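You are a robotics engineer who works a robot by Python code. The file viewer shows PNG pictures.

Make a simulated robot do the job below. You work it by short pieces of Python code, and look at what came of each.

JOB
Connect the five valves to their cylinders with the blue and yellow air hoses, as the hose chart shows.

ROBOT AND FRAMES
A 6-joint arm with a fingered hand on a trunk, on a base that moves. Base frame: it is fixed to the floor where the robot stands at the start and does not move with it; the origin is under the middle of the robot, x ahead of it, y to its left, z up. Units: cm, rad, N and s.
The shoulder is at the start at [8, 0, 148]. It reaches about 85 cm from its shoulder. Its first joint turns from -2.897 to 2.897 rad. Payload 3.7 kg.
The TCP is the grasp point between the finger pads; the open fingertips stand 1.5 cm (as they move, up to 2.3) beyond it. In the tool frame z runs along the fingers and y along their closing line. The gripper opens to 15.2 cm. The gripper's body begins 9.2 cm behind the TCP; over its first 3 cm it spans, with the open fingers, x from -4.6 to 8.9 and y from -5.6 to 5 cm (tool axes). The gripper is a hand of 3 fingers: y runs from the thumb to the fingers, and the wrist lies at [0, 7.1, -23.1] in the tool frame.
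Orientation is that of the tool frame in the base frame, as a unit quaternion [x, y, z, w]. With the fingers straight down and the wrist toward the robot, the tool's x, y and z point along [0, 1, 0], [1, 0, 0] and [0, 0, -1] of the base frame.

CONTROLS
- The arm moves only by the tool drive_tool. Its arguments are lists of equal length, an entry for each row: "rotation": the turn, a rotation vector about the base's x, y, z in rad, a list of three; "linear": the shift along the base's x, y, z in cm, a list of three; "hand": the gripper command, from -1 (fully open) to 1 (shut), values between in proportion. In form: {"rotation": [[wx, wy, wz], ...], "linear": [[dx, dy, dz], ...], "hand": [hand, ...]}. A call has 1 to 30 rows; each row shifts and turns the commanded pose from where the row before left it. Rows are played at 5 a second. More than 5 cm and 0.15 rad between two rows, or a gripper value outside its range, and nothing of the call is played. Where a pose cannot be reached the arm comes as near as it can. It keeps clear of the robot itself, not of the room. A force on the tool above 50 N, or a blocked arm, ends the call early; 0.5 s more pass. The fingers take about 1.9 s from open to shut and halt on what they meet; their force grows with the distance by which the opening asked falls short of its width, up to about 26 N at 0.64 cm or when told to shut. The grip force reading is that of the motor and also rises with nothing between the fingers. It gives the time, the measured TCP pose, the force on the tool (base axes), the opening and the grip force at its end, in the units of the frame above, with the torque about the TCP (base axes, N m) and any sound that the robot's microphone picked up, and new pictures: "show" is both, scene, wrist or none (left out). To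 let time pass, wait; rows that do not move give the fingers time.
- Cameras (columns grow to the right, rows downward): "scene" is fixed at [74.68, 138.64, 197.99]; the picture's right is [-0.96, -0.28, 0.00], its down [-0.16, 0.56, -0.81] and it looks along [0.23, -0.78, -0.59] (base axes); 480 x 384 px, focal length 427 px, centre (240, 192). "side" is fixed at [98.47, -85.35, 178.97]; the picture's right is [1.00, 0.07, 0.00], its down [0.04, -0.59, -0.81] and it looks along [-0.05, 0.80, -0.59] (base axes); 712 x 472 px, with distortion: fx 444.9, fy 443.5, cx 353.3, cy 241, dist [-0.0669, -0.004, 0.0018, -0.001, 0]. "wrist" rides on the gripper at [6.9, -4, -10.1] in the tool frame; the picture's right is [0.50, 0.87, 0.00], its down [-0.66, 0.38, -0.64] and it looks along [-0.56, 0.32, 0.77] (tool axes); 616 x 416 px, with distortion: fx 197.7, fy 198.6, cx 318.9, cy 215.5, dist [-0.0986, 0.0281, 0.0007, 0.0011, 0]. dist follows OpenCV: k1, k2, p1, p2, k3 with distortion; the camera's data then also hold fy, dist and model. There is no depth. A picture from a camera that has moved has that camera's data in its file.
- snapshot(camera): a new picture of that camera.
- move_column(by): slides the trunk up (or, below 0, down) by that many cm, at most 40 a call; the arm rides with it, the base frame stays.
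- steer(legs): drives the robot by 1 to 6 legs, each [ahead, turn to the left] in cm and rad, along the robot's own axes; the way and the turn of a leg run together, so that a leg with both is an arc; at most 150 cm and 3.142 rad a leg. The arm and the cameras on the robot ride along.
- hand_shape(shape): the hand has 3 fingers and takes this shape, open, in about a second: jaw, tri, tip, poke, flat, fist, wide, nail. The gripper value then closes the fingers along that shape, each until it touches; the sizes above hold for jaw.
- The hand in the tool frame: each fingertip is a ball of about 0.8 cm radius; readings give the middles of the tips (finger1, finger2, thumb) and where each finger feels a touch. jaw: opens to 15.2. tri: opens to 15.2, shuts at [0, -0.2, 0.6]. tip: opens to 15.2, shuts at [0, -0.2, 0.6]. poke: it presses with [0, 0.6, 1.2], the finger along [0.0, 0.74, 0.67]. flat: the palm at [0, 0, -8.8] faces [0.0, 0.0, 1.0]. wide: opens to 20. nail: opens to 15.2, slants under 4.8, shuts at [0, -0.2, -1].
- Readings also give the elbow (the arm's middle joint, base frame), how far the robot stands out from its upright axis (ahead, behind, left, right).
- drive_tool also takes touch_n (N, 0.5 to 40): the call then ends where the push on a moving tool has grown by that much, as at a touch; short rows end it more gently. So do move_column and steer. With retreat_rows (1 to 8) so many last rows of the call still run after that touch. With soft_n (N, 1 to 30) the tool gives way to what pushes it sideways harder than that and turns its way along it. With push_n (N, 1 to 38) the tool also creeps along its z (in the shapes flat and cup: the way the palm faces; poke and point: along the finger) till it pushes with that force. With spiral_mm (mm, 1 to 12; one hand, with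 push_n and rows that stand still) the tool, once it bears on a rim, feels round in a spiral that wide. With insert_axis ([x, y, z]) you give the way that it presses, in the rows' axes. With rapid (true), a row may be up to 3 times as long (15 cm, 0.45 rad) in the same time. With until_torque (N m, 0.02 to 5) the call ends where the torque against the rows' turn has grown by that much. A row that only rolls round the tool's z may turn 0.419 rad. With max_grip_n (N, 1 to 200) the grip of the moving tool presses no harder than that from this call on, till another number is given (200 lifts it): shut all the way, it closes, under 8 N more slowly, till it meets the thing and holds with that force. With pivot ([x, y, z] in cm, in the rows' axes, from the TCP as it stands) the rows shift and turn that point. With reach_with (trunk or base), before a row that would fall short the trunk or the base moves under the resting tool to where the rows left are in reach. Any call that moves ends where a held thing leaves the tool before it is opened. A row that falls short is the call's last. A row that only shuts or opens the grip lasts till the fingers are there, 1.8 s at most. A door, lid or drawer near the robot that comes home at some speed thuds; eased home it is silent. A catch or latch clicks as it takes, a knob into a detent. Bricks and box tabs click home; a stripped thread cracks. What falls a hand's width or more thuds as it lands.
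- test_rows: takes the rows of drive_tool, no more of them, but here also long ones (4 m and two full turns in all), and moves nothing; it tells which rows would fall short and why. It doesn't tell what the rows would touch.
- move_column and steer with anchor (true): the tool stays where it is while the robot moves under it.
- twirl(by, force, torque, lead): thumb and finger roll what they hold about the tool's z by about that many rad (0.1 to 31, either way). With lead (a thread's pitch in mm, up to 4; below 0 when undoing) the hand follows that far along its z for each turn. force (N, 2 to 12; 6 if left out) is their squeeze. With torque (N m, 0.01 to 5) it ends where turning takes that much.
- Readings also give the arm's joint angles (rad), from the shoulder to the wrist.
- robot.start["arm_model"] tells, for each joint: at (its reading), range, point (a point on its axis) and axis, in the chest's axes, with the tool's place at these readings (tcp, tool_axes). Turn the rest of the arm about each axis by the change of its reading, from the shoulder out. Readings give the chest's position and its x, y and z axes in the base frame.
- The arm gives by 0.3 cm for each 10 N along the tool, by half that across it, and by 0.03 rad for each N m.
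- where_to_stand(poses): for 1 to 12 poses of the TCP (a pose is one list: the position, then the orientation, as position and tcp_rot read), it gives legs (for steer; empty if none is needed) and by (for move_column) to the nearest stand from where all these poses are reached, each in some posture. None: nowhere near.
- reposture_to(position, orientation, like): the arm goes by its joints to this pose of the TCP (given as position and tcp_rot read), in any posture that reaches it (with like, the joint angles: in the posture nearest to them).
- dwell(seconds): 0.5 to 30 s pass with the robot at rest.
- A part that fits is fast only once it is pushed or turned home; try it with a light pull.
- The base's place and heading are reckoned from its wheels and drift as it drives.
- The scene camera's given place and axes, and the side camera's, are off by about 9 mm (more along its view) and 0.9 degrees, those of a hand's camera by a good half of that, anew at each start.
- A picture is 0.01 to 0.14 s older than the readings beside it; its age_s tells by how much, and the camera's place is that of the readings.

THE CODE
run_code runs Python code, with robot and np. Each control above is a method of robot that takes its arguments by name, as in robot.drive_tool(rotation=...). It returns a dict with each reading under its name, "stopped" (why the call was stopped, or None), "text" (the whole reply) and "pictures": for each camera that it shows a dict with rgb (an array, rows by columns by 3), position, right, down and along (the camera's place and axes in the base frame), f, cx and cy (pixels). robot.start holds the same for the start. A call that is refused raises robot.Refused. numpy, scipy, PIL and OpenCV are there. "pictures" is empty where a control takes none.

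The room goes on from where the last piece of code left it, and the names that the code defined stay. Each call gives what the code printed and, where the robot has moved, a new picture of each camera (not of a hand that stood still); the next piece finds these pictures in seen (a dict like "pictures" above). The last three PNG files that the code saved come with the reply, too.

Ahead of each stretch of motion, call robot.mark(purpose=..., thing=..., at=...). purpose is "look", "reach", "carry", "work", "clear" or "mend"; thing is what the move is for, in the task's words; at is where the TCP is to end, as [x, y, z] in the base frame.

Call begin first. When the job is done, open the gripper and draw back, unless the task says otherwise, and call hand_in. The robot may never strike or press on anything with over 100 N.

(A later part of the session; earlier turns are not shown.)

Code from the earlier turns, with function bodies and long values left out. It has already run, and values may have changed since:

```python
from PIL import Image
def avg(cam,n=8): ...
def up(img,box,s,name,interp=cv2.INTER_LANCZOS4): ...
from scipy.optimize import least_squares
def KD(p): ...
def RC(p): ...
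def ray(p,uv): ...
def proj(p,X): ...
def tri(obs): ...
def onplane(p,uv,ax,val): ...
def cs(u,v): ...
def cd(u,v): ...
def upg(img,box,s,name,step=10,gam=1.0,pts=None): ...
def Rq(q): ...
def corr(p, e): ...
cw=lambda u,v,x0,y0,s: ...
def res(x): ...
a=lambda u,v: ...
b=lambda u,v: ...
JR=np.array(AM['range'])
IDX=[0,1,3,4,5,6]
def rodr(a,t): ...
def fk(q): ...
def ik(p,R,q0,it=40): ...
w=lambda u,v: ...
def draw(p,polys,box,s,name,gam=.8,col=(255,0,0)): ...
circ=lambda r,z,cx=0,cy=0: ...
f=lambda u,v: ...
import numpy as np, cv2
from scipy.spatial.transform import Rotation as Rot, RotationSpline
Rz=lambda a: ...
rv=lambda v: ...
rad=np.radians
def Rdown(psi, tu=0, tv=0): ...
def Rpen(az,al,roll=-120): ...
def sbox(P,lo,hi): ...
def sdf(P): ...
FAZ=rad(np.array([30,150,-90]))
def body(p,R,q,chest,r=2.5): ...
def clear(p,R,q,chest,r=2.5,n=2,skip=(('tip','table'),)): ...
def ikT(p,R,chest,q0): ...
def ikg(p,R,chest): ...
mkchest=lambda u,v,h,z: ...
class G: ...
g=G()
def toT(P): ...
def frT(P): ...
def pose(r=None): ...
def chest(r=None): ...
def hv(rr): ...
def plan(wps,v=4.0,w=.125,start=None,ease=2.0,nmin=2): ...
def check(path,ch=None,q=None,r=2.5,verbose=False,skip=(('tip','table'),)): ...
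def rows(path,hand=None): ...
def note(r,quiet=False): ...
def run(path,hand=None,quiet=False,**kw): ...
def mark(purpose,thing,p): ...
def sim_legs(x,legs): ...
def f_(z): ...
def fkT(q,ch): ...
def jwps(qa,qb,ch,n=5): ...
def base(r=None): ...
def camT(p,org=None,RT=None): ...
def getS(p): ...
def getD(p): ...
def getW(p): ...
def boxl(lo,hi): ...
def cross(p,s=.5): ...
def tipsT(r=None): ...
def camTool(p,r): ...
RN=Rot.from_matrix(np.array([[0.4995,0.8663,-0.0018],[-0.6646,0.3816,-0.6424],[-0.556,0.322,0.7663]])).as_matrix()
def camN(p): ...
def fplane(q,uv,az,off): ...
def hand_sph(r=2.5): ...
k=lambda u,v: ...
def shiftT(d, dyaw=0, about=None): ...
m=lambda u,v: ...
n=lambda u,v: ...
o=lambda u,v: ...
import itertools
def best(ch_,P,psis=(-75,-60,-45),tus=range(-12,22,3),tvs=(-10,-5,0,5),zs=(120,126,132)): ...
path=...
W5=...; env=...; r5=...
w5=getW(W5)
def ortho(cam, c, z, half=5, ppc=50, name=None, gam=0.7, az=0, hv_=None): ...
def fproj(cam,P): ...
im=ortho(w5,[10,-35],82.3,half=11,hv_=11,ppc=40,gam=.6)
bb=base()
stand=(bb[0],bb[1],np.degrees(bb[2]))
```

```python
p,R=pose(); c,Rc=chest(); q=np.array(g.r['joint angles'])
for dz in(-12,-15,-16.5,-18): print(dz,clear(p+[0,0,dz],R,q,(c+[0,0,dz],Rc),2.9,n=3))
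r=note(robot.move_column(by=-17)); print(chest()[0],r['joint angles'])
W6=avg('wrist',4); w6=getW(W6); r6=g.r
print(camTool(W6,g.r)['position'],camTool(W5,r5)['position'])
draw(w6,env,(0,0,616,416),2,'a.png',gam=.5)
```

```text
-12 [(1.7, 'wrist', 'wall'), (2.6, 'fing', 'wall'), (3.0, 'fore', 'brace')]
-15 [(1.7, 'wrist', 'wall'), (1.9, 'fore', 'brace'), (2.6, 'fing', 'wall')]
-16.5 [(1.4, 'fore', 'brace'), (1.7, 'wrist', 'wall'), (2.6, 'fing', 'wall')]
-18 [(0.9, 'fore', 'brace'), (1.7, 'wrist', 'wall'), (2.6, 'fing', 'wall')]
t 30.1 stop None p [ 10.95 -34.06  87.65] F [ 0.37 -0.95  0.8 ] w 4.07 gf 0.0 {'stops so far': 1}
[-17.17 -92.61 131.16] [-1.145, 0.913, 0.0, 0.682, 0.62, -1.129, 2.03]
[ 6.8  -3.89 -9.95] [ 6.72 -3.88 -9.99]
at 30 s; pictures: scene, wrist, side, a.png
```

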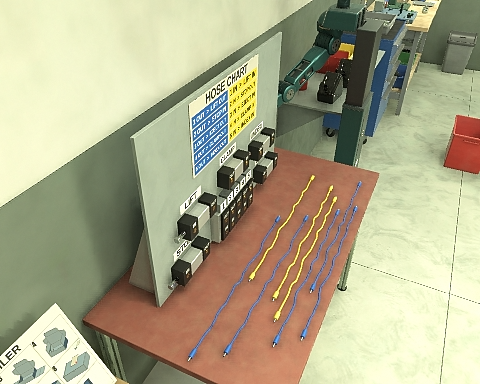

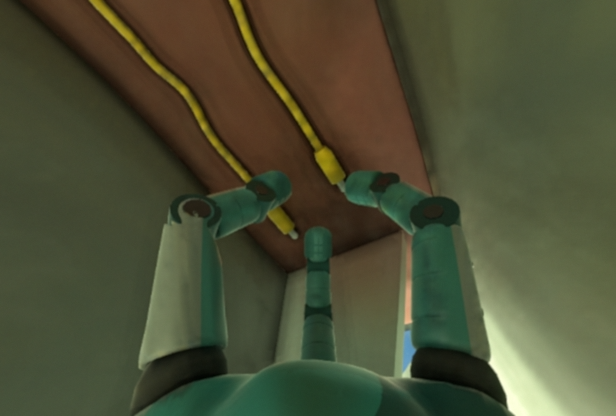

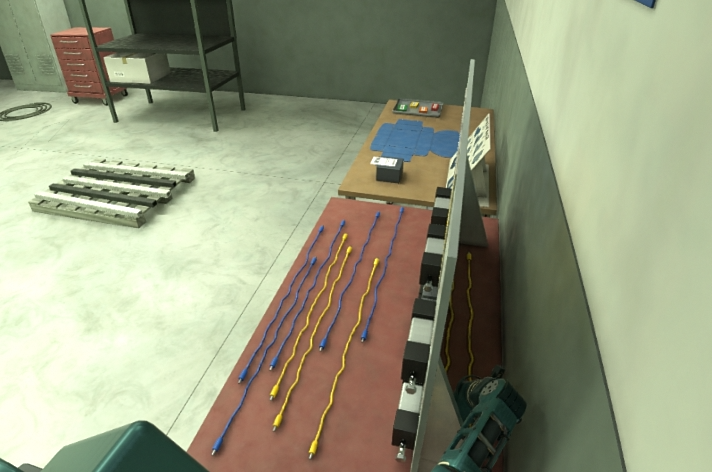

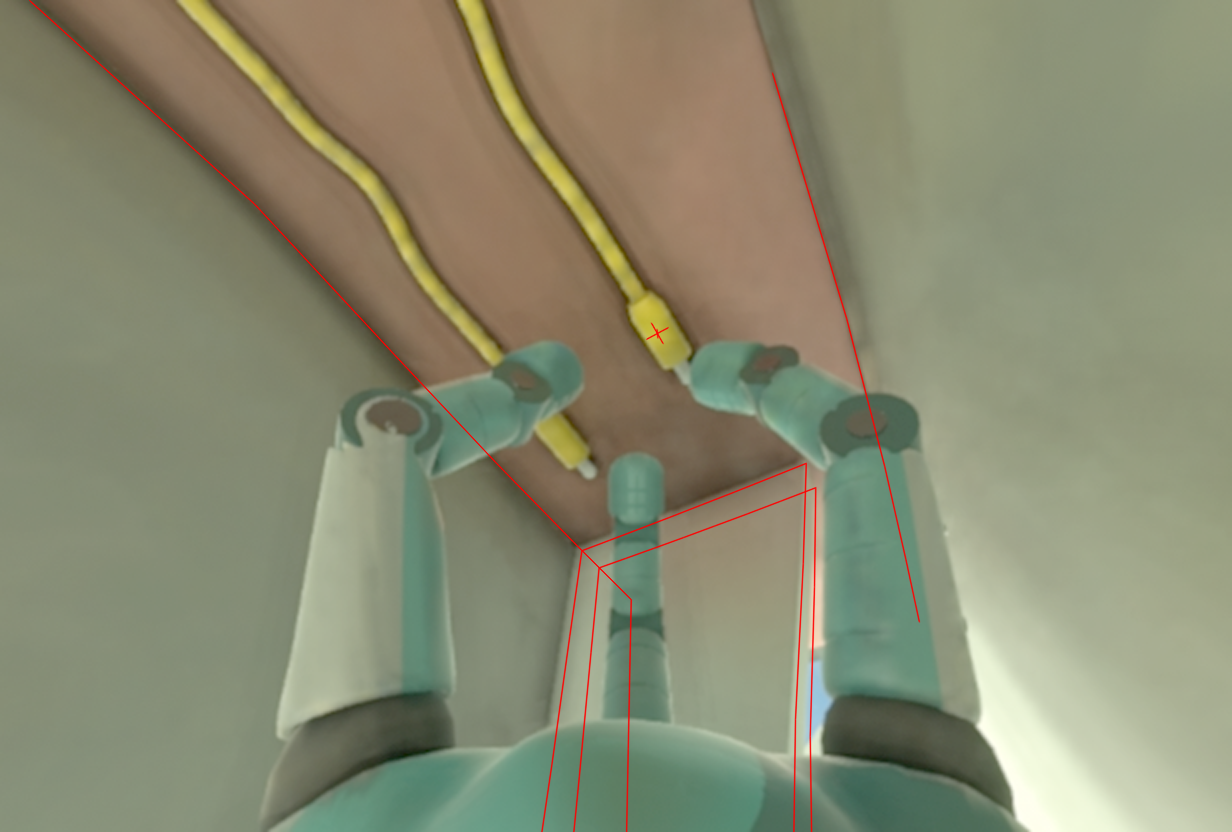

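```python
z10=lambda u,v:cw(u,v,280,100,10)
print('Y4 tip',tri([(w5,z10(258,735)),(w6,k(590,471))]),'corner',tri([(w5,k(601,407)),(w6,k(579,546))]))
print('Y5 centre',tri([(w5,z10(462,277)),(w6,k(660,330))]), onplane(w6,k(660,330),2,82.5),onplane(w6,k(660,330),2,82.8))
Rg=Rdown(-60,-2,-9)
path=plan([([11.7,-33.3,85.6],Rg,2.0),([11.85,-33.2,84.2],Rg,1.0)]); check(path,r=2.9)
p2=plan([([11.85,-33.2,82.7],Rg,.4)],start=([11.85,-33.2,84.2],Rg),ease=0); check(p2,r=2.9,skip=(('tip','table'),('fing','table')))
```

```text
Y4 tip (array([  5.55, -38.88,  81.9 ]), [0.1, 0.1]) corner (array([  1.31, -43.86,  81.68]), [0.2, 0.3])
Y5 centre (array([ 12.43, -33.86,  81.76]), [0.2, 0.3]) [ 12.55 -33.62  82.5 ] [ 12.59 -33.51  82.8 ]
rows 5 ikerr 0.01 dq 0.12 jmargin 0.35 q_end [-1.12  0.98  0.    0.38  0.78 -0.92  1.78] [(0.8, 'wrist', 'wall', 3), (1.1, 'fore', 'brace', 0), (1.7, 'fing', 'wall', 4)]
rows 4 ikerr 0.43 dq 0.11 jmargin 0.14 q_end [-1.13  1.05  0.    0.17  0.87 -0.81  1.64] [(0.8, 'wrist', 'wall', 0), (1.0, 'fore', 'brace', 3), (1.7, 'fing', 'wall', 0)]
at 30 s; pictures: none, as the robot has not moved
```

```python
mark('reach','yellow hose behind the panel',[11.85,-33.3,82.9])
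path=plan([([11.85,-33.3,86.0],Rg,1.2)],ease=1); check(path,r=2.9); run(path)
r=note(robot.move_column(by=-3.8,touch_n=2.5)); print(r['text']); print(tipsT())
```

```text
rows 3 ikerr 0.00 dq 0.06 jmargin 0.56 q_end [-1.12  0.91  0.    0.59  0.71 -1.03  1.9 ] [(0.8, 'wrist', 'wall', 3), (1.1, 'fore', 'brace', 0), (1.7, 'fing', 'wall', 3)]
t 31.2 stop None p [ 11.92 -33.44  85.91] F [0.48 0.18 0.1 ] w 4.07 gf 0.0 {"joints allow a turn about the tool's z of": [0.698, -0.175], 'stops so far': 1}
   off target [ 0.07 -0.14 -0.09] ang 0.004
t 33.3 stop the force on the tool changed by as much as was asked; the commanded pose is now the measured one p [ 11.75 -33.35  83.87] F [-0.02  0.71  0.1 ] w 4.18 gf 0.1 {'stops so far': 1}
time: 33.3
position: [120.08, -29.44, 83.87]
tcp_rot: [0.981, 0.174, 0.045, -0.067]
force: [0.1, 0.7, 0.1]
torque: [0.01, 0.02, 0.02]
grip_width: 4.18
finger_force: 0.1
shape: jaw
fingertips: [[2.45, 1.4, 0.63], [-2.48, 1.46, 0.6], [0.07, -2.9, 0.59]]
joint angles: [-1.126, 0.894, 0.0, 0.651, 0.691, -1.047, 1.932]
elbow: [105.88, -61.02, 110.1]
trunk travel left (down, up): [-65.1, 18.9]
robot x, y, heading: [81.49, -82.63, -0.171]
stands out: [37.6, 26.8, 67.0, 30.4]
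chest position: [81.45, -83.04, 128.72]
chest axes: [[0.9854, -0.1701, -0.0003], [0.1701, 0.9854, -0.0008], [0.0004, 0.0007, 1.0]]
stops so far: 1
stopped: the force on the tool changed by as much as was asked; the commanded pose is now the measured one
[[ 14.59 -33.25  83.36]
 [ 10.36 -35.72  82.83]
 [ 10.38 -30.74  83.63]]
at 33 s; pictures: scene, wrist, side
```

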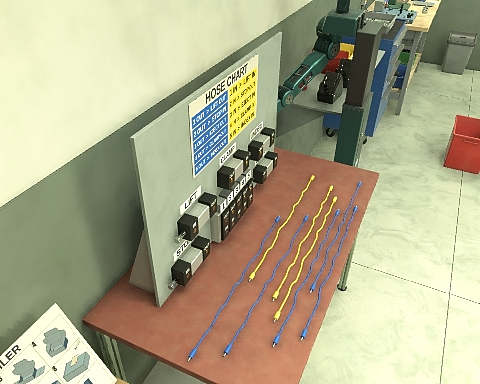

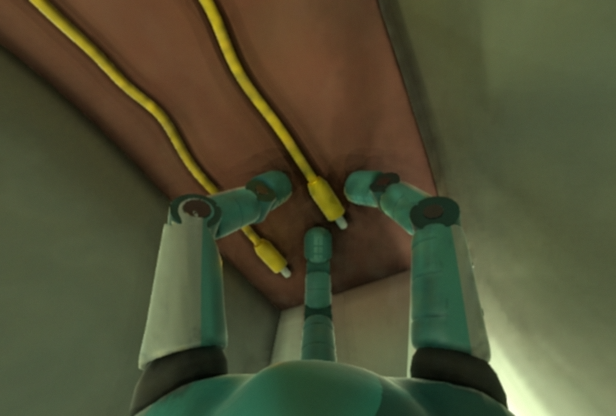

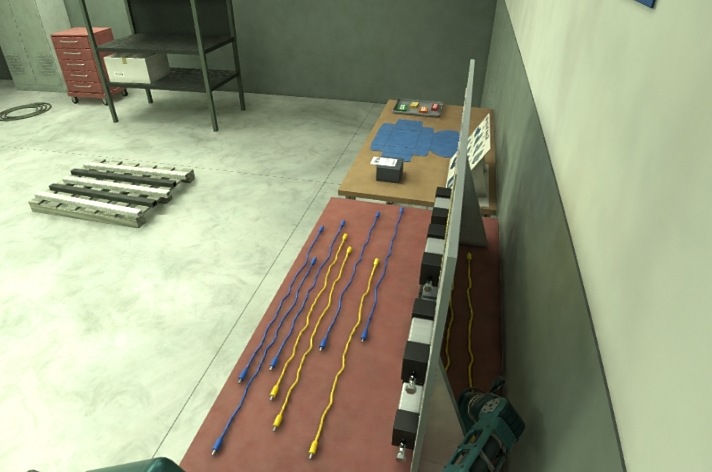

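```python
def tipz(p,R,rr): return (p+np.array([[rr*np.cos(a),rr*np.sin(a),.6] for a in FAZ])@R.T)
Rg=Rdown(-60,-1.5,-5); pg=np.array([11.85,-33.35,83.55]); print(tipz(pg,Rg,2.2))
path=plan([(pg,Rg)],nmin=3,ease=1); check(path,r=2.5,skip=(('tip','table'),('fing','table')))
run(path,hand=np.linspace(g.hand,hv(2.3),len(path[0]))[1:])
def grip(h=1.0,n=1,**kw):
    r=robot.drive_tool(rotation=[[0,0,0]]*n,linear=[[0,0,0]]*n,hand=[h]*n,**kw); g.hand=h; note(r); print('   tips',r['fingertips']); return r
r=grip(1.0,max_grip_n=16); print(r['text'])
```

```text
[[ 14.06 -33.3   83.01]
 [ 10.77 -35.19  82.76]
 [ 10.76 -31.4   83.09]]
rows 3 ikerr 0.21 dq 0.21 jmargin 0.20 q_end [-1.13  1.09  0.    0.24  0.74 -0.92  1.82] [(0.6, 'wrist', 'wall', 3), (0.7, 'fore', 'brace', 0), (1.9, 'fing', 'wall', 2)]
t 34.3 stop None p [ 11.92 -33.32  83.72] F [-0.56  0.31  0.2 ] w 2.93 gf 0.1 {"joints allow a turn about the tool's z of": [0.0, 0.0], 'stops so far': 1}
   off target [0.07 0.03 0.17] ang 0.008
t 35.5 stop None p [ 12.15 -33.42  83.74] F [ 0.15  0.33 -0.1 ] w 1.81 gf 10.7 {'mean force': [0.0, 0.02, 0.2], 'touch': [[0.87, 0.53, 0.79], [-0.5, 0.76, 1.07], [0.47, -1.06, 1.0]], "joints allow a turn about the tool's z of": [0.0, 0.0], 'stops so far': 1}
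   tips [[1.43, 0.77, 0.63], [-0.98, 0.64, 0.43], [0.02, -1.31, 0.4]]
time: 35.5
position: [120.46, -29.58, 83.74]
tcp_rot: [0.984, 0.174, 0.029, -0.039]
force: [0.2, 0.3, -0.1]
mean force: [0.0, 0.02, 0.2]
torque: [-0.02, 0.02, 0.0]
grip_width: 1.81
finger_force: 10.7
shape: jaw
fingertips: [[1.43, 0.77, 0.63], [-0.98, 0.64, 0.43], [0.02, -1.31, 0.4]]
touch: [[0.87, 0.53, 0.79], [-0.5, 0.76, 1.07], [0.47, -1.06, 1.0]]
joint angles: [-1.129, 1.103, 0.0, 0.194, 0.754, -0.904, 1.792]
elbow: [107.54, -57.95, 116.91]
joints allow a turn about the tool's z of: [0.0, 0.0]
trunk travel left (down, up): [-65.1, 18.9]
robot x, y, heading: [81.49, -82.63, -0.171]
stands out: [37.9, 26.8, 67.7, 30.4]
chest position: [81.46, -83.03, 128.88]
chest axes: [[0.9854, -0.1701, 0.0], [0.1701, 0.9854, -0.0002], [0.0001, 0.0002, 1.0]]
stops so far: 1
at 36 s; pictures: scene, wrist, side
```

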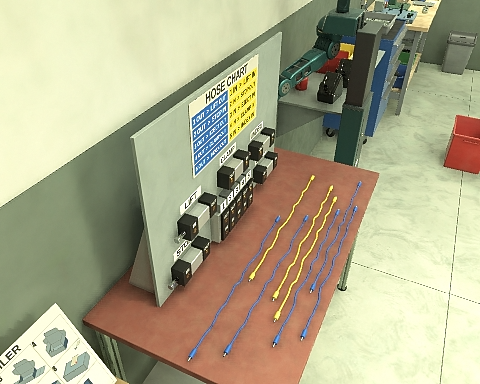

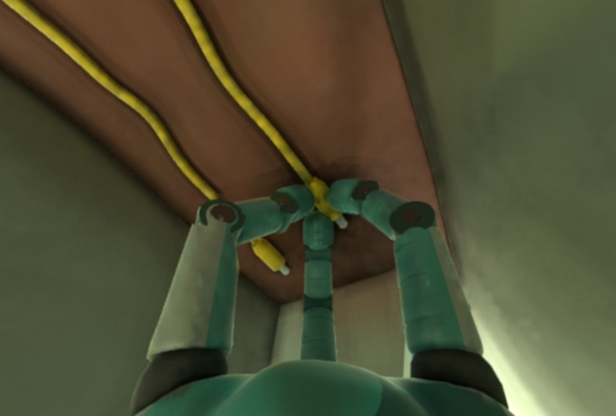

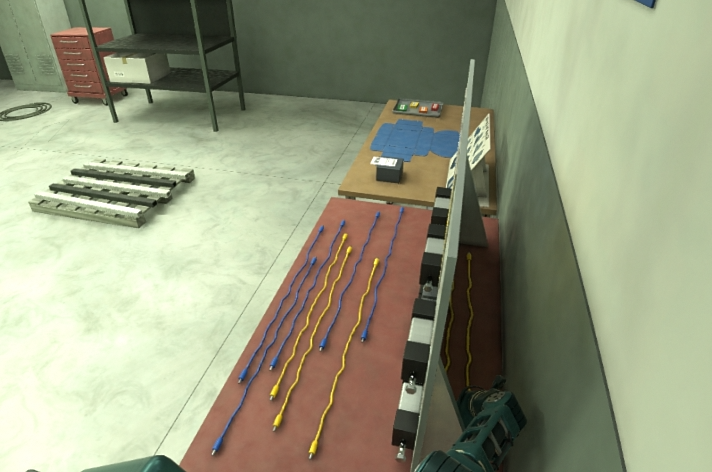

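```python
def poseC(p):
    # tool pose in T from the wrist camera's reported place
    Rc=RC(p); R=Rc.T@RN; return toT(p['position']-R@CAMG), g.RT.T@R
CAMG=np.array([6.8,-3.95,-10.0])
print('camera-based',poseC(seen['wrist'])[0])
mark('mend','yellow hose behind the panel',[11.95,-33.35,83.05])
grip(hv(2.5))
r=note(robot.move_column(by=-0.7)); print(tipsT())
r=grip(1.0,max_grip_n=16)
```

```text
camera-based [ 11.9  -33.47  83.78]
t 37.0 stop None p [ 12.14 -33.45  83.7 ] F [0.61 0.   0.4 ] w 3.51 gf 0.1 {'mean force': [-0.11, 0.08, 1.02], 'touch': [None, [-1.8, 1.62, 1.48], None], "joints allow a turn about the tool's z of": [0.0, 0.0], 'stops so far': 1}
   tips [[2.23, 1.29, 0.61], [-2.21, 1.34, 0.65], [-0.04, -2.5, 0.6]]
t 37.9 stop None p [ 11.87 -33.42  83.68] F [-0.84 -2.18  8.1 ] w 3.5 gf 0.0 {'touch': [None, [-1.68, 1.52, 1.38], None], 'stops so far': 1}
[[ 14.46 -33.38  83.14]
 [ 10.63 -35.39  82.91]
 [ 10.61 -31.22  83.25]]
t 39.2 stop None p [ 11.99 -33.45  83.45] F [-0.01 -1.12  7.6 ] w 1.9 gf 15.8 {'mean force': [-1.21, -2.15, 8.07], 'touch': [[1.11, 0.85, 1.04], [-0.69, 1.02, 0.54], [0.51, -1.19, 0.74]], "joints allow a turn about the tool's z of": [0.0, 0.0], 'stops so far': 1}
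   tips [[1.43, 0.89, 0.47], [-1.32, 0.66, 0.37], [-0.04, -1.56, 0.6]]
at 39 s; pictures: scene, wrist, side
```

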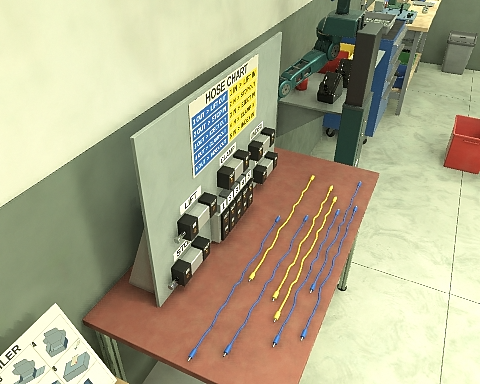

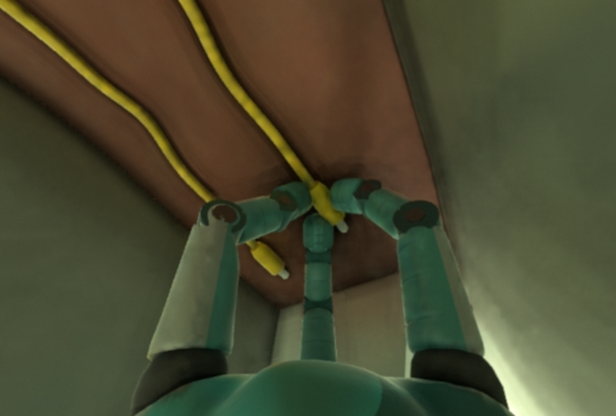

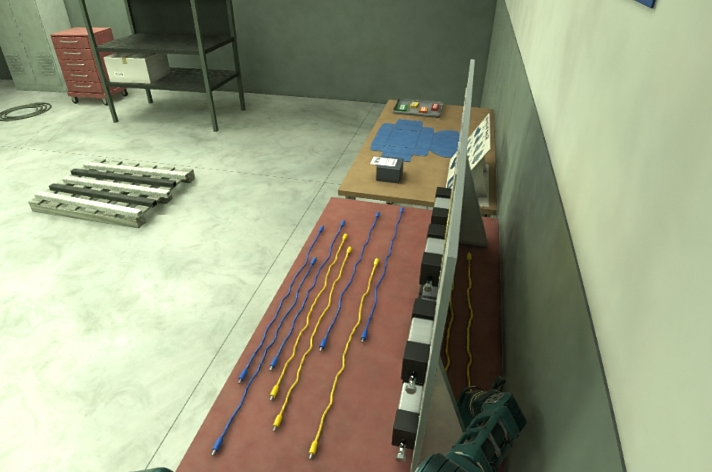

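```python
mark('carry','yellow hose from behind the panel',[-27,-58,83.6])
r=note(robot.move_column(by=19.0)); print(r['fingertips'],r['trunk travel left (down, up)'],r['joint angles'])
```

```text
t 42.5 stop None p [ 11.89 -33.51 101.96] F [ 0.56 -0.92  0.3 ] w 1.63 gf 15.5 {'touch': [[1.11, 0.73, 0.75], [-0.27, 0.74, 0.81], [0.46, -0.7, 0.81]], 'stops so far': 1}
[[1.6, 0.95, 0.61], [-0.74, 0.49, 0.21], [-0.05, -0.92, 0.26]] [-83.4, 0.6] [-1.129, 1.103, 0.0, 0.192, 0.754, -0.904, 1.792]
at 42 s; pictures: scene, wrist, side
```

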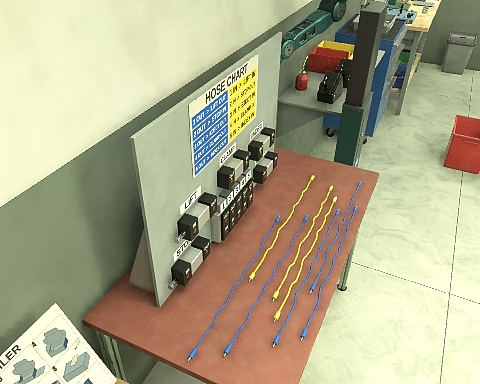

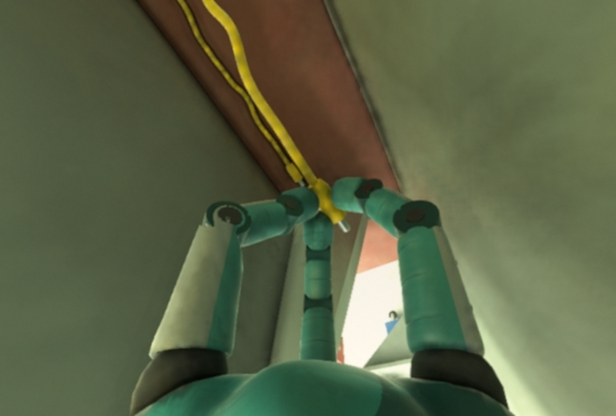

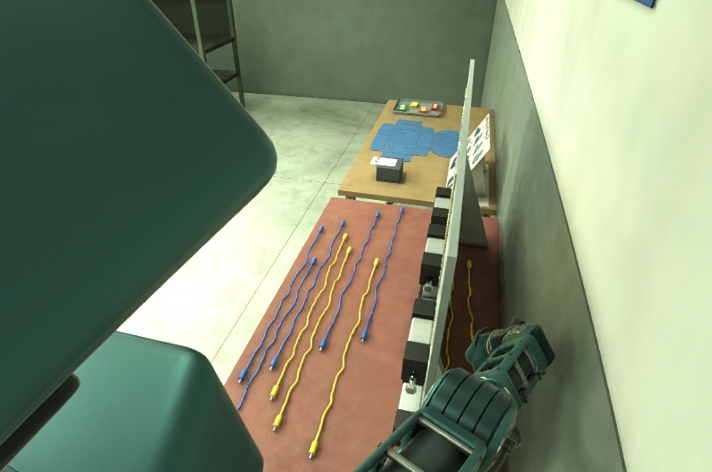

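```python
W7=avg('wrist',4)
upg(W7['rgb'],(250,140,400,280),7,'a.png',gam=.6)
ch=chest()
path=plan([([11.0,-35,115],Rdown(-60,-1.5,-6)),([10.6,-38,135],Rdown(-60,-1.5,-10)),([10.0,-42,155],Rdown(-62,-1.5,-25)),([7,-50,170],Rdown(-60,0,-50)),([-5,-54,171],Rdown(-55,10,-58)),([-18,-50,168],Rdown(-50,20,-60))],v=4); check(path,r=1.5,verbose=True)
```

```text
0 [ 11.89 -33.51 101.96] [-1.13  1.1   0.    0.19  0.75 -0.9   1.79] 0.0 [(0.6, 'wrist', 'wall'), (2.2, 'fore', 'wall')]
1 [ 11.8  -33.61 102.93] [-1.13  1.21  0.    0.03  0.82 -0.83  1.69] 3.27 [(0.7, 'wrist', 'wall'), (2.0, 'fore', 'wall')]
2 [ 11.56 -33.91 105.84] [-0.9   2.16  0.    0.03  1.57 -1.4  -0.57] 110.51 [(-4.3, 'fore', 'wall'), (0.9, 'wrist', 'wall')]
3 [ 11.27 -34.35 109.71] [-1.13  1.17  0.    0.48  0.63 -1.14 -3.  ] 32.89 [(1.1, 'fore', 'wall'), (1.2, 'wrist', 'wall')]
4 [ 11.05 -34.82 113.58] [-1.14  1.13  0.    0.71  0.59 -1.31 -3.  ] 29.82 [(1.4, 'wrist', 'wall'), (1.7, 'fore', 'wall')]
5 [ 10.93 -35.32 117.45] [-1.14  1.11  0.    0.89  0.57 -1.44 -3.  ] 27.5 [(1.5, 'wrist', 'wall'), (2.1, 'fore', 'wall')]
6 [ 10.84 -35.85 121.32] [-1.14  1.11  0.    1.02  0.57 -1.55 -3.  ] 25.69 [(1.6, 'wrist', 'wall'), (2.4, 'fore', 'wall')]
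7 [ 10.78 -36.42 125.18] [-1.13  1.14  0.    1.11  0.58 -1.64 -3.  ] 24.14 [(1.7, 'wrist', 'wall'), (2.6, 'fore', 'wall')]
8 [ 10.72 -37.02 129.05] [-1.13  1.17  0.    1.18  0.6  -1.72 -3.  ] 22.74 [(1.7, 'wrist', 'wall'), (2.7, 'fore', 'wall')]
9 [ 10.65 -37.65 132.9 ] [-1.12  1.22  0.    1.24  0.62 -1.79 -3.  ] 21.43 [(1.8, 'wrist', 'wall'), (2.8, 'fore', 'wall')]
10 [ 10.56 -38.3  136.76] [-1.11  1.27  0.    1.28  0.64 -1.85 -3.  ] 20.18 [(1.9, 'wrist', 'wall'), (2.9, 'fore', 'wall')]
11 [ 10.47 -38.94 140.65] [-1.1   1.33  0.    1.32  0.67 -1.89 -3.  ] 18.86 [(2.0, 'wrist', 'wall'), (3.0, 'fore', 'wall')]
12 [ 10.39 -39.61 144.56] [-1.08  1.38  0.    1.36  0.71 -1.92 -3.  ] 17.51 [(2.1, 'wrist', 'wall'), (3.1, 'fore', 'wall')]
13 [ 10.28 -40.35 148.42] [-1.06  1.43  0.    1.39  0.74 -1.94 -3.  ] 16.19 [(2.3, 'wrist', 'wall'), (3.2, 'fore', 'wall')]
14 [ 10.14 -41.22 152.19] [-1.04  1.49  0.    1.43  0.78 -1.94 -3.  ] 14.93 [(2.5, 'wrist', 'wall'), (3.3, 'fore', 'wall')]
15 [  9.95 -42.27 155.86] [-1.02  1.54  0.    1.46  0.83 -1.94 -3.  ] 13.74 [(2.7, 'wrist', 'wall'), (3.4, 'fore', 'wall')]
16 [  9.6  -43.86 160.02] [-0.98  1.59  0.    1.52  0.9  -1.93 -3.  ] 12.26 [(3.0, 'wrist', 'wall'), (3.5, 'fore', 'wall')]
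17 [  9.03 -45.85 164.28] [-0.93  1.64  0.    1.59  0.98 -1.89 -3.  ] 10.57 [(3.0, 'fore', 'wall'), (3.1, 'upper', 'wall')]
18 [  8.24 -47.91 167.83] [-0.87  1.68  0.    1.66  1.05 -1.84 -3.  ] 8.84 [(1.8, 'upper', 'wall'), (2.2, 'fore', 'wall')]
19 [  7.22 -49.72 169.86] [-0.83  1.68  0.    1.75  1.11 -1.79 -3.  ] 7.08 [(0.7, 'upper', 'wall'), (1.7, 'fore', 'wall')]
20 [  5.14 -51.29 170.4 ] [-0.81  1.67  0.    1.87  1.14 -1.76 -3.  ] 4.7 [(0.2, 'upper', 'wall'), (1.8, 'fore', 'wall')]
21 [  1.18 -52.86 170.78] [-0.85  1.67  0.    1.99  1.15 -1.76 -3.  ] 1.46 [(1.1, 'upper', 'wall'), (3.5, 'fore', 'wall')]
22 [ -3.28 -53.88 170.98] [-0.93  1.69  0.    2.09  1.11 -1.79 -2.95] 0.0 [(3.4, 'upper', 'wall'), (6.3, 'fore', 'wall')]
23 [ -7.07 -53.91 170.91] [-1.05  1.69  0.    2.16  1.03 -1.84 -2.92] 0.0 [(6.8, 'upper', 'wall'), (9.8, 'fore', 'wall')]
24 [-10.73 -53.27 170.33] [-1.2   1.67  0.    2.21  0.92 -1.89 -2.93] 0.0 [(7.9, 'upper', 'panel'), (11.3, 'upper', 'wall')]
25 [-14.37 -51.99 169.32] [-1.37  1.61  0.    2.25  0.78 -1.93 -3.  ] 0.01 [(5.6, 'upper', 'panel'), (9.8, 'upper', 'brace')]
26 [-17.09 -50.56 168.35] [-1.48  1.56  0.    2.25  0.68 -1.92 -3.  ] 2.01 [(5.5, 'upper', 'panel'), (9.2, 'upper', 'brace')]
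27 [-18. -50. 168.] [-1.52  1.54  0.    2.25  0.64 -1.91 -3.  ] 2.73 [(5.9, 'upper', 'panel'), (9.6, 'upper', 'brace')]
rows 27 ikerr 110.51 dq 2.43 jmargin 0.00 q_end [-1.52  1.54  0.    2.25  0.64 -1.91 -3.  ] [(-4.3, 'fore', 'wall', 2), (0.2, 'upper', 'wall', 20), (0.6, 'wrist', 'wall', 0)]
at 42 s; pictures: a.png
```

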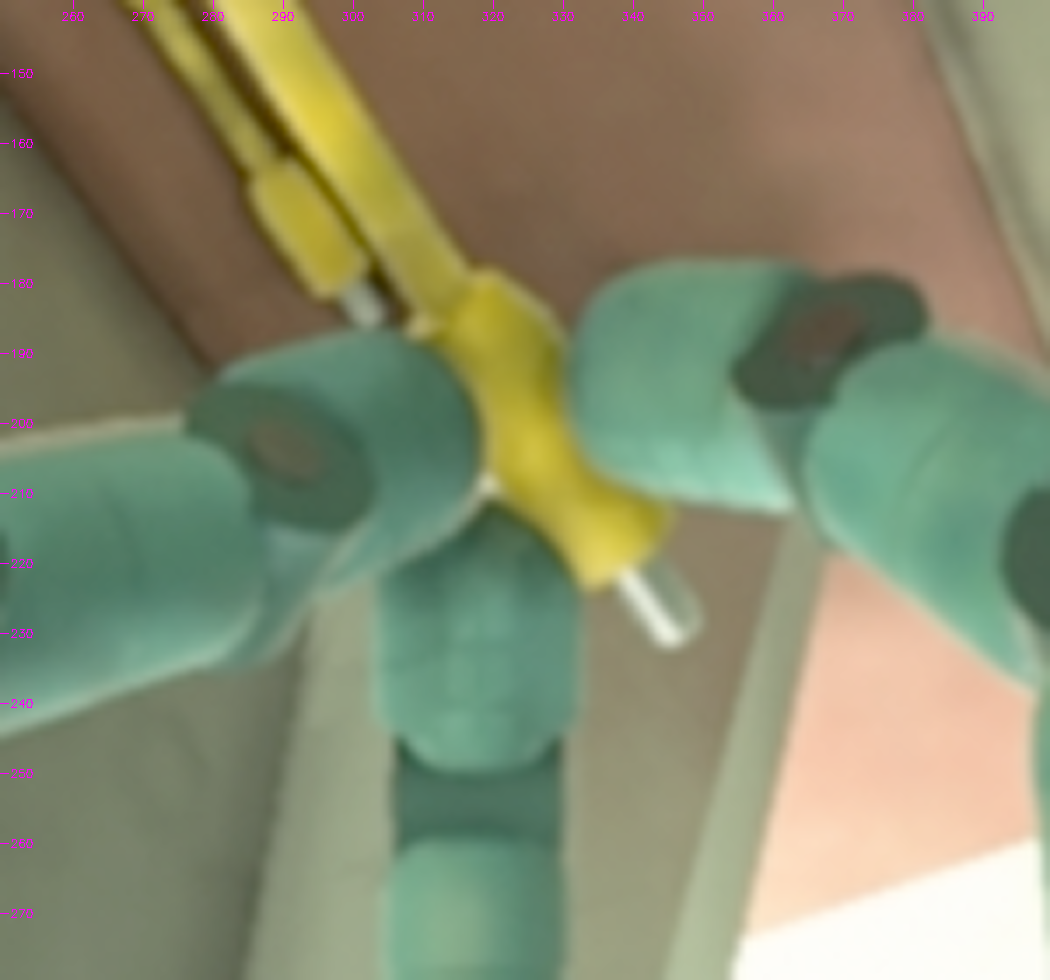

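```python
_ik0=ik
def ik(p,R,q0,it=40):
    q0=np.array(q0,float); q0[3]=max(q0[3],.45); return _ik0(p,R,q0,it)
def chain(pts,o0,q0,ch,r=1.5,wsm=.02):
    out=[];o=np.array(o0,float);q=np.array(q0)
    for P in pts:
        P=np.array(P,float);bs=None
        for d in itertools.product((-12,-6,0,6,12),(-12,-6,0,6),(-16,-8,0,8)):
            oo=o+d;R=Rdown(*oo);qq,e=ikT(P,R,ch,q)
            if e>.05:continue
            mg=np.minimum(qq-JR[:,0],JR[:,1]-qq)[IDX].min();c=clear(P,R,qq,ch,r,n=1)[0][0]
            sc=min(c,3.5)+min(mg,.2)*15-wsm*np.linalg.norm(d)+min(qq[3],.6)*3
            if bs is None or sc>bs[0]:bs=(sc,oo,qq,c,mg)
        _,o,q,c,mg=bs;print(P,o,q,c,round(mg,2));out.append((P,Rdown(*o)))
    return out
wps=chain([[11.2,-35,106],[10.6,-36.5,118],[10.3,-38,135],[10,-41,152],[9,-47,164],[6,-54,169],[-3,-56,169],[-14,-54,166]],(-60,-1.5,-5),g.r['joint angles'],ch)
path=plan(wps,v=4); check(path,r=1.5)
def test(path):
    rot,lin,h=rows(path); t=robot.test_rows(rotation=rot[:30].tolist(),linear=lin[:30].tolist(),hand=h[:30].tolist())['text']; print(t.split('\n')[0]); return t.startswith('every')
test(path)
```

```text
[ 11.2 -35.  106. ] [-60.   -7.5 -13. ] [-1.15  0.71  0.    1.14  0.57 -1.2   2.08] 3.4 0.81
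[ 10.6 -36.5 118. ] [-60.   -7.5 -13. ] [-1.15  0.79  0.    1.45  0.53 -1.54  2.29] 3.0 0.46
[ 10.3 -38.  135. ] [-60.   -7.5 -21. ] [-1.11  1.03  0.    1.67  0.62 -1.81  2.48] 2.8 0.2
[ 10. -41. 152.] [-72.   -7.5 -37. ] [-1.05  1.27  0.    1.86  0.66 -1.83  2.82] 4.3 0.18
[  9. -47. 164.] [-66.  -13.5 -53. ] [-0.94  1.46  0.    2.02  0.83 -1.84  2.86] 3.1 0.14
[  6. -54. 169.] [-60.  -25.5 -69. ] [-0.89  1.54  0.    2.34  0.89 -1.88  2.86] 1.7 0.13
Traceback (most recent call last):
  File "code36", line 17, in <module>
    wps=chain([[11.2,-35,106],[10.6,-36.5,118],[10.3,-38,135],[10,-41,152],[9,-47,164],[6,-54,169],[-3,-56,169],[-14,-54,166]],(-60,-1.5,-5),g.r['joint angles'],ch)
  File "code36", line 15, in chain
    _,o,q,c,mg=bs;print(P,o,q,c,round(mg,2));out.append((P,Rdown(*o)))
    ^^^^^^^^^^
TypeError: cannot unpack non-iterable NoneType object
at 42 s; pictures: none, as the robot has not moved
```

```python
def ikpos(P,q0,ch,r=1.5,cm=3.0,Rw=None,wR=0,mg=.18):
    P=np.array(P,float);q0=np.array(q0,float)
    def f(x):
        q=q0.copy();q[IDX]=x;p,R=fkT(q,ch);Pb,s,nm=body(p,R,q,ch,r)
        d=np.min(np.array(list(sdf(Pb).values())),0)-s
        m=np.minimum(q-JR[:,0],JR[:,1]-q)[IDX]
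        o=[3*(p-P),1.5*(x-q0[IDX]),40*np.maximum(0,mg-m),2*np.maximum(0,cm-d),[10*max(0,.55-q[3])]]
        if Rw is not None:o.append(wR*Rot.from_matrix(R@Rw.T).as_rotvec())
        return np.concatenate(o)
    s=least_squares(f,q0[IDX],diff_step=1e-4);q=q0.copy();q[IDX]=s.x;return q
def ori(R):
    return 'z',R[:,2].round(2)
wps=[([11.2,-35,106],Rdown(-60,-4,-9)),([10.6,-36.5,118],Rdown(-60,-5,-12)),([10.3,-38,135],Rdown(-60,-6,-21))]
q,e=ikT(*wps[-1],ch,[-1.11,1.03,0,1.67,.62,-1.81,2.48])
for P in([10.5,-41,152],[11,-46,166],[9.5,-53,171],[1,-56,171],[-9,-55,169],[-17,-52,165]):
    q=ikpos(P,q,ch);p,R=fkT(q,ch);wps.append((p,R));print(p,q,R[:,2],'hose dir',R@[.5,-.866,0],clear(p,R,q,ch,1.5))
path=plan(wps,v=4.2,w=.14); check(path,r=1.5)
def test(path):
    rot,lin,h=rows(path); t=robot.test_rows(rotation=rot[:30].tolist(),linear=lin[:30].tolist(),hand=h[:30].tolist())['text']; print(t.split('\n')[0]); return t.startswith('every')
test(path)
```

```text
[ 10.5 -41.  152. ] [-1.04  1.23  0.    1.93  0.73 -1.83  2.57] [ 0.22  0.67 -0.71] hose dir [-0.09  0.74  0.67] [(4.8, 'fing', 'wall'), (6.0, 'wrist', 'wall')]
[ 11. -46. 166.] [-0.98  1.43  0.    2.06  0.73 -1.81  2.56] [ 0.37  0.83 -0.42] hose dir [-0.19  0.51  0.84] [(4.2, 'upper', 'wall'), (5.3, 'fing', 'wall')]
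[  9.5 -53.  171. ] [-0.94  1.48  0.    2.35  0.69 -1.83  2.59] [ 0.48  0.86 -0.13] hose dir [-0.29  0.3   0.91] [(3.0, 'upper', 'wall'), (6.1, 'fore', 'wall')]
[  0.9  -55.71 171.14] [-0.91  1.6   0.    2.4   1.04 -1.85  2.83] [ 0.25  0.95 -0.17] hose dir [-0.44  0.27  0.86] [(2.5, 'upper', 'wall'), (6.6, 'fore', 'wall')]
[ -9. -55. 169.] [-1.1   1.6   0.    2.39  1.23 -1.83  2.82] [-0.05  0.97 -0.23] hose dir [-0.6   0.16  0.78] [(7.8, 'upper', 'wall'), (8.5, 'upper', 'panel')]
[-17. -52. 165.] [-1.32  1.47  0.    2.28  1.24 -1.78  2.82] [-0.32  0.86 -0.39] hose dir [-0.56  0.16  0.81] [(3.6, 'upper', 'panel'), (9.5, 'upper', 'brace')]
rows 31 ikerr 0.01 dq 0.34 jmargin 0.15 q_end [-1.32  1.47  0.    2.28  1.24 -1.78  2.82] [(0.6, 'wrist', 'wall', 0), (2.1, 'upper', 'wall', 23), (2.3, 'fore', 'wall', 0)]
every row is in reach
at 42 s; pictures: scene, wrist, side
```

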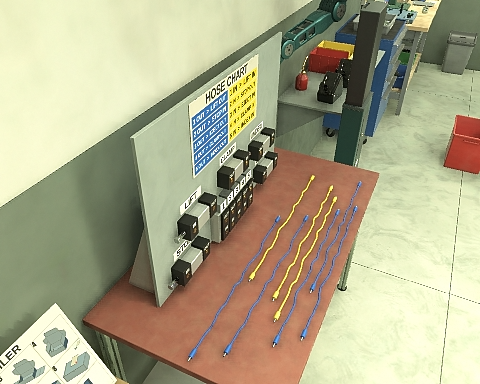

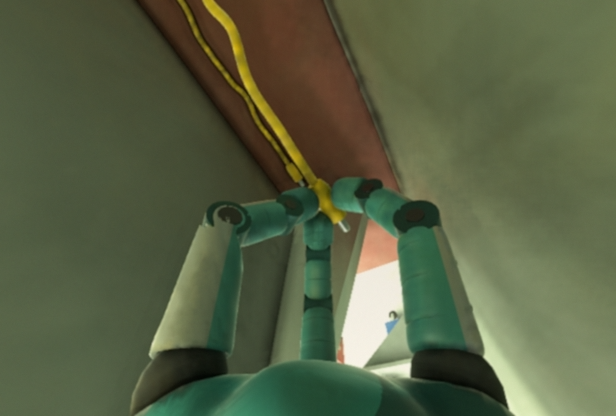

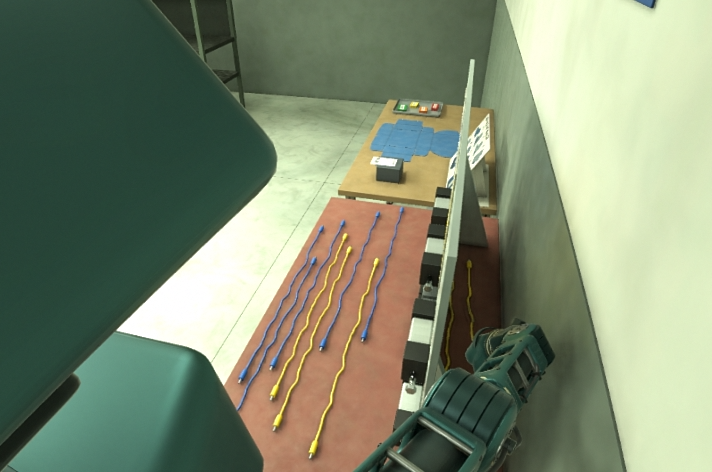

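```python
wps_lift=wps
path=plan(wps[:5],v=4.0,w=.13); check(path,r=1.5)
run(path); print(g.r['fingertips'],g.r['joint angles'])
```

```text
rows 19 ikerr 0.01 dq 0.35 jmargin 0.17 q_end [-0.98  1.43  0.    2.06  0.73 -1.81  2.56] [(0.6, 'wrist', 'wall', 0), (2.3, 'fore', 'wall', 0), (2.4, 'fing', 'wall', 0)]
t 46.7 stop None p [ 11.13 -46.04 165.97] F [-0.    0.61  0.2 ] w 1.63 gf 16.3 {'touch': [[1.22, 0.74, 0.67], [-0.31, 0.74, 0.62], [0.44, -0.78, 0.96]], "joints allow a turn about the tool's z of": [0.698, -0.524], 'stops so far': 1}
   off target [ 0.13 -0.04 -0.03] ang 0.008
[[1.6, 0.95, 0.61], [-0.82, 0.47, 0.19], [0.0, -0.82, 0.24]] [-0.967, 1.429, 0.0, 2.065, 0.744, -1.799, 2.562]
at 47 s; pictures: scene, wrist, side
```

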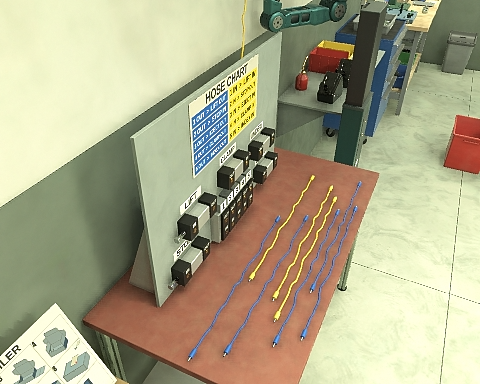

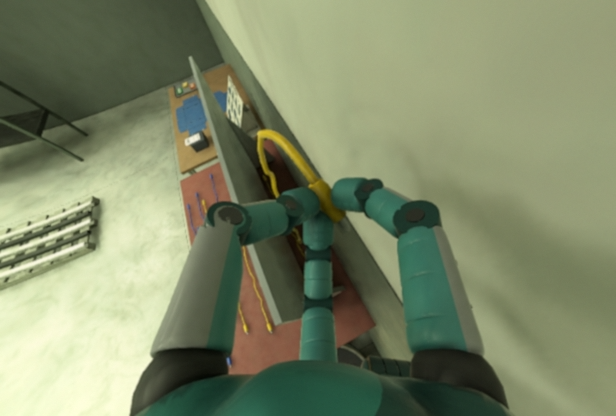

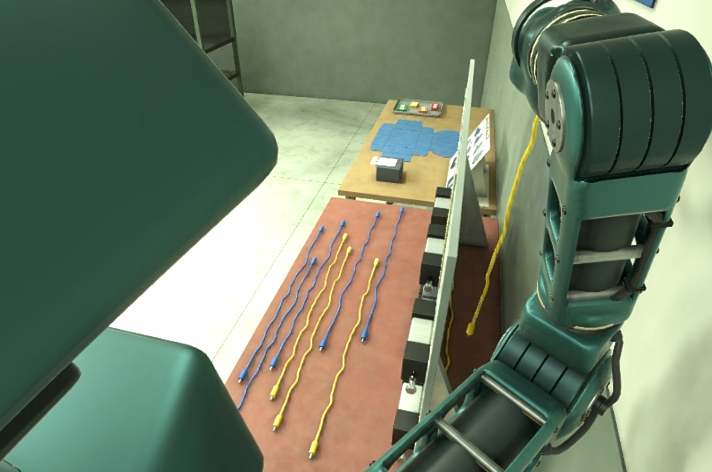

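```python
s8,d8=getS(seen['scene']),getD(seen['side']); W8=avg('wrist',3); w8=getW(W8)
for v in(-25,-30,-35,-40): print(v,'D tail',onplane(d8,(470.5,331),1,v),'D mid',onplane(d8,(516,178),1,v),'D top',onplane(d8,(537,118),1,v),'S',onplane(s8,(242.5,55),1,v),onplane(s8,(245.5,2),1,v))
upg(W8['rgb'],(200,100,400,330),5,'a.png',gam=.6)
```

```text
-25 D tail [  7.79 -25.   108.15] D mid [  9.49 -25.   144.97] D top [ 10.53 -25.   155.33] S [  5.82 -25.   143.04] [  4.95 -25.   162.06]
-30 D tail [  7.15 -30.   113.29] D mid [  8.73 -30.   147.43] D top [  9.69 -30.   157.04] S [  8.14 -30.   141.2 ] [  7.24 -30.   160.86]
-35 D tail [  6.51 -35.   118.42] D mid [  7.96 -35.   149.88] D top [  8.85 -35.   158.74] S [ 10.46 -35.   139.35] [  9.52 -35.   159.66]
-40 D tail [  5.87 -40.   123.55] D mid [  7.2  -40.   152.34] D top [  8.01 -40.   160.45] S [ 12.77 -40.   137.51] [ 11.81 -40.   158.47]
at 50 s; pictures: a.png
```

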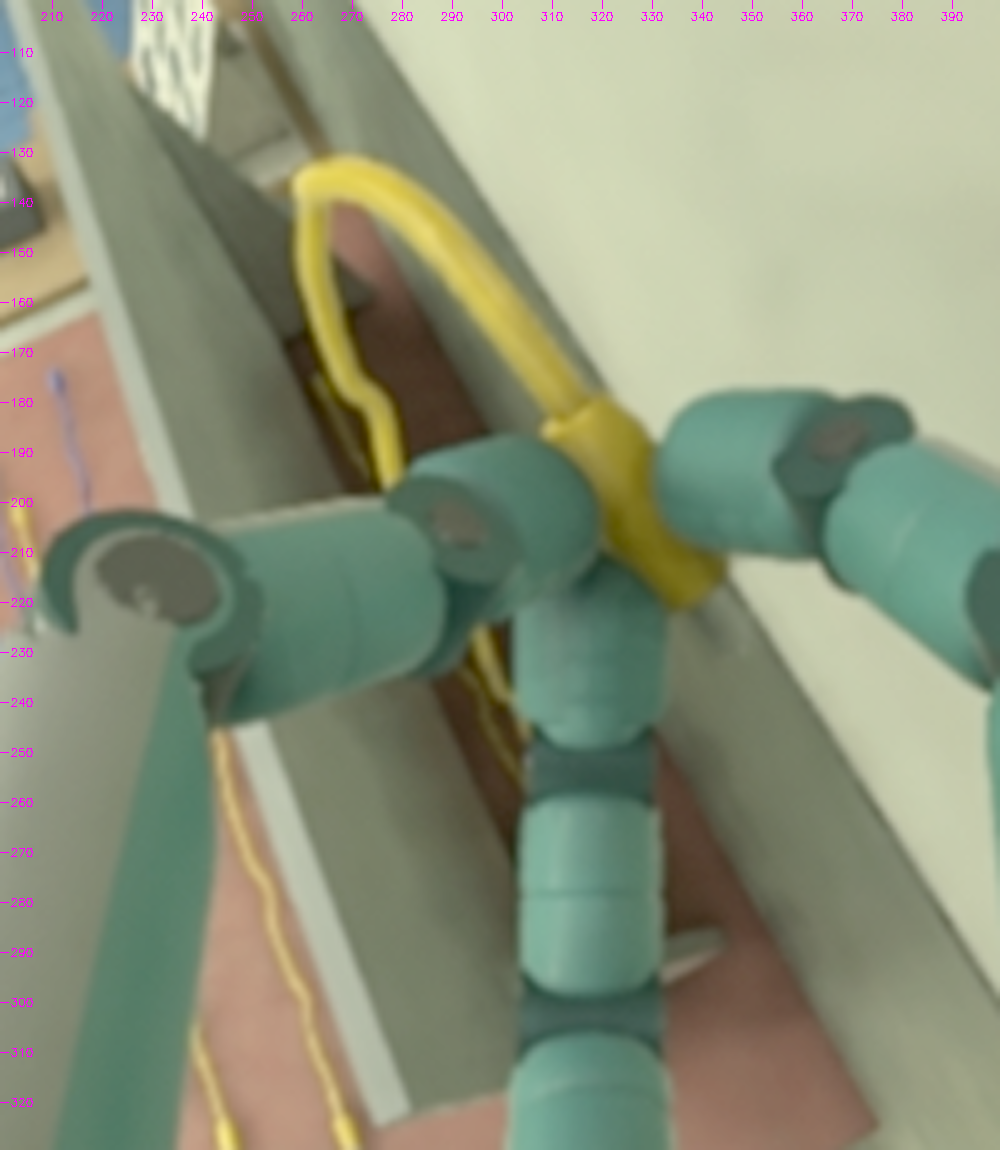

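```python
HD=np.array([.5,-.866,0])
def hang(p,R):
    d=R@HD; h=d[:2]/np.linalg.norm(d[:2]); el=np.arcsin(d[2])
    return np.r_[p[:2]+14.3*h, p[2]-63+10*el],el
def ikhang(H,z,el,q0,ch,cm=3.5,mg=.16,wz=.3):
    q0=np.array(q0,float)
    def f(x):
        q=q0.copy();q[IDX]=x;p,R=fkT(q,ch);Pb,s,nm=body(p,R,q,ch,1.5)
        d=np.min(np.array(list(sdf(Pb).values())),0)-s; m=np.minimum(q-JR[:,0],JR[:,1]-q)[IDX]; h,e=hang(p,R)
        return np.concatenate([2*(h[:2]-H),[wz*(h[2]-z),6*(e-el),10*max(0,.6-q[3])],1.5*(x-q0[IDX]),40*np.maximum(0,mg-m),2*np.maximum(0,cm-d)])
    s=least_squares(f,q0[IDX],diff_step=1e-4);q=q0.copy();q[IDX]=s.x;return q
ch=chest(); q=np.array(g.r['joint angles']); print(hang(*pose()))
wps=[]
for H,z,el in(((11,-42),112,.85),((11.5,-51),112,.8),((8,-57),110,.8),((-2,-58),108,.8),((-11,-53),106,.8),((-15,-40),102,.8),((-14,-22),96,.85),((-12,-6),89,.9),((-11.5,-2),84,.9)):
    q=ikhang(H,z,el,q,ch);p,R=fkT(q,ch);wps.append((p,R));h,e=hang(p,R);print(p,q,'hang',h,round(e,2),'az',np.degrees(np.arctan2(*(R@HD)[1::-1])).round(),clear(p,R,q,ch,1.5,n=1))
path=plan(wps,v=3.5,w=.12); check(path,r=1.5); print(np.array([hang(p,R)[0] for p,R in zip(*path)])[::2].round(1).tolist())
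```

```text
(array([  5.87, -32.75, 112.9 ]), np.float64(0.9931335103215587))
[ 14.51 -55.27 169.09] [-0.95  1.41  0.    2.42  0.39 -1.87  2.6 ] hang [ 10.79 -41.46 118.97] 1.29 az 105.0 [(3.2, 'tip', 'wall')]
[ 15.12 -63.35 176.97] [-0.92  1.63  0.    2.46  0.15 -1.92  2.64] hang [ 11.09 -49.63 129.6 ] 1.56 az 106.0 [(2.7, 'tip', 'wall')]
[ 15.06 -63.52 176.97] [-0.92  1.63  0.    2.46  0.15 -1.92  2.64] hang [  4.54 -53.83 129.61] 1.56 az 137.0 [(2.7, 'tip', 'wall')]
[ 11.37 -52.89 164.62] [-0.75  0.77  0.    2.41  1.3  -0.91  1.69] hang [ -2.01 -57.94 110.48] 0.89 az -159.0 [(3.5, 'fore', 'wall')]
[  2.49 -48.26 160.99] [-0.93  0.75  0.    2.41  1.34 -1.09  1.62] hang [-11.   -53.   106.05] 0.81 az -161.0 [(7.2, 'wrist', 'wall')]
[ -0.8  -38.33 156.78] [-1.13  0.83  0.    2.16  1.17 -1.23  1.57] hang [-15.   -40.01 101.87] 0.81 az -173.0 [(4.6, 'fing', 'panel')]
[ -3.33 -31.51 150.52] [-1.43  0.95  0.    2.01  0.47 -1.42  2.02] hang [-14.02 -22.02  96.22] 0.87 az 138.0 [(3.5, 'fore', 'panel')]
[ -8.53 -19.9  142.9 ] [-1.54  1.07  0.    1.41  0.38 -1.01  2.3 ] hang [-12.01  -6.03  88.99] 0.91 az 104.0 [(3.5, 'fing', 'panel')]
[ -9.68 -16.2  138.11] [-1.56  1.08  0.    1.16  0.4  -0.79  2.3 ] hang [-11.5   -2.02  84.08] 0.9 az 97.0 [(4.2, 'wrist', 'panel')]
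rows 35 ikerr 2.95 dq 0.28 jmargin 0.00 q_end [-1.56  1.08  0.    1.16  0.4  -0.79  2.3 ] [(1.4, 'upper', 'wall', 12), (2.4, 'fore', 'panel', 30), (2.7, 'tip', 'wall', 8)]
[[5.9, -32.7, 112.9], [7.4, -34.8, 113.8], [9.8, -39.1, 116.9], [11.7, -43.3, 121.6], [14.9, -47.6, 128.8], [1.5, -69.4, 127.8], [0.2, -65.4, 122.1], [-0.6, -61.5, 115.4], [-2.1, -57.8, 110.3], [-8.0, -54.9, 107.5], [-12.2, -50.6, 105.0], [-14.5, -42.2, 102.5], [-15.8, -35.1, 100.5], [-15.2, -27.3, 98.3], [-13.9, -20.7, 95.7], [-13.1, -13.0, 93.0], [-12.0, -6.3, 89.2], [-11.5, -2.5, 84.8]]
at 50 s; pictures: none, as the robot has not moved
```

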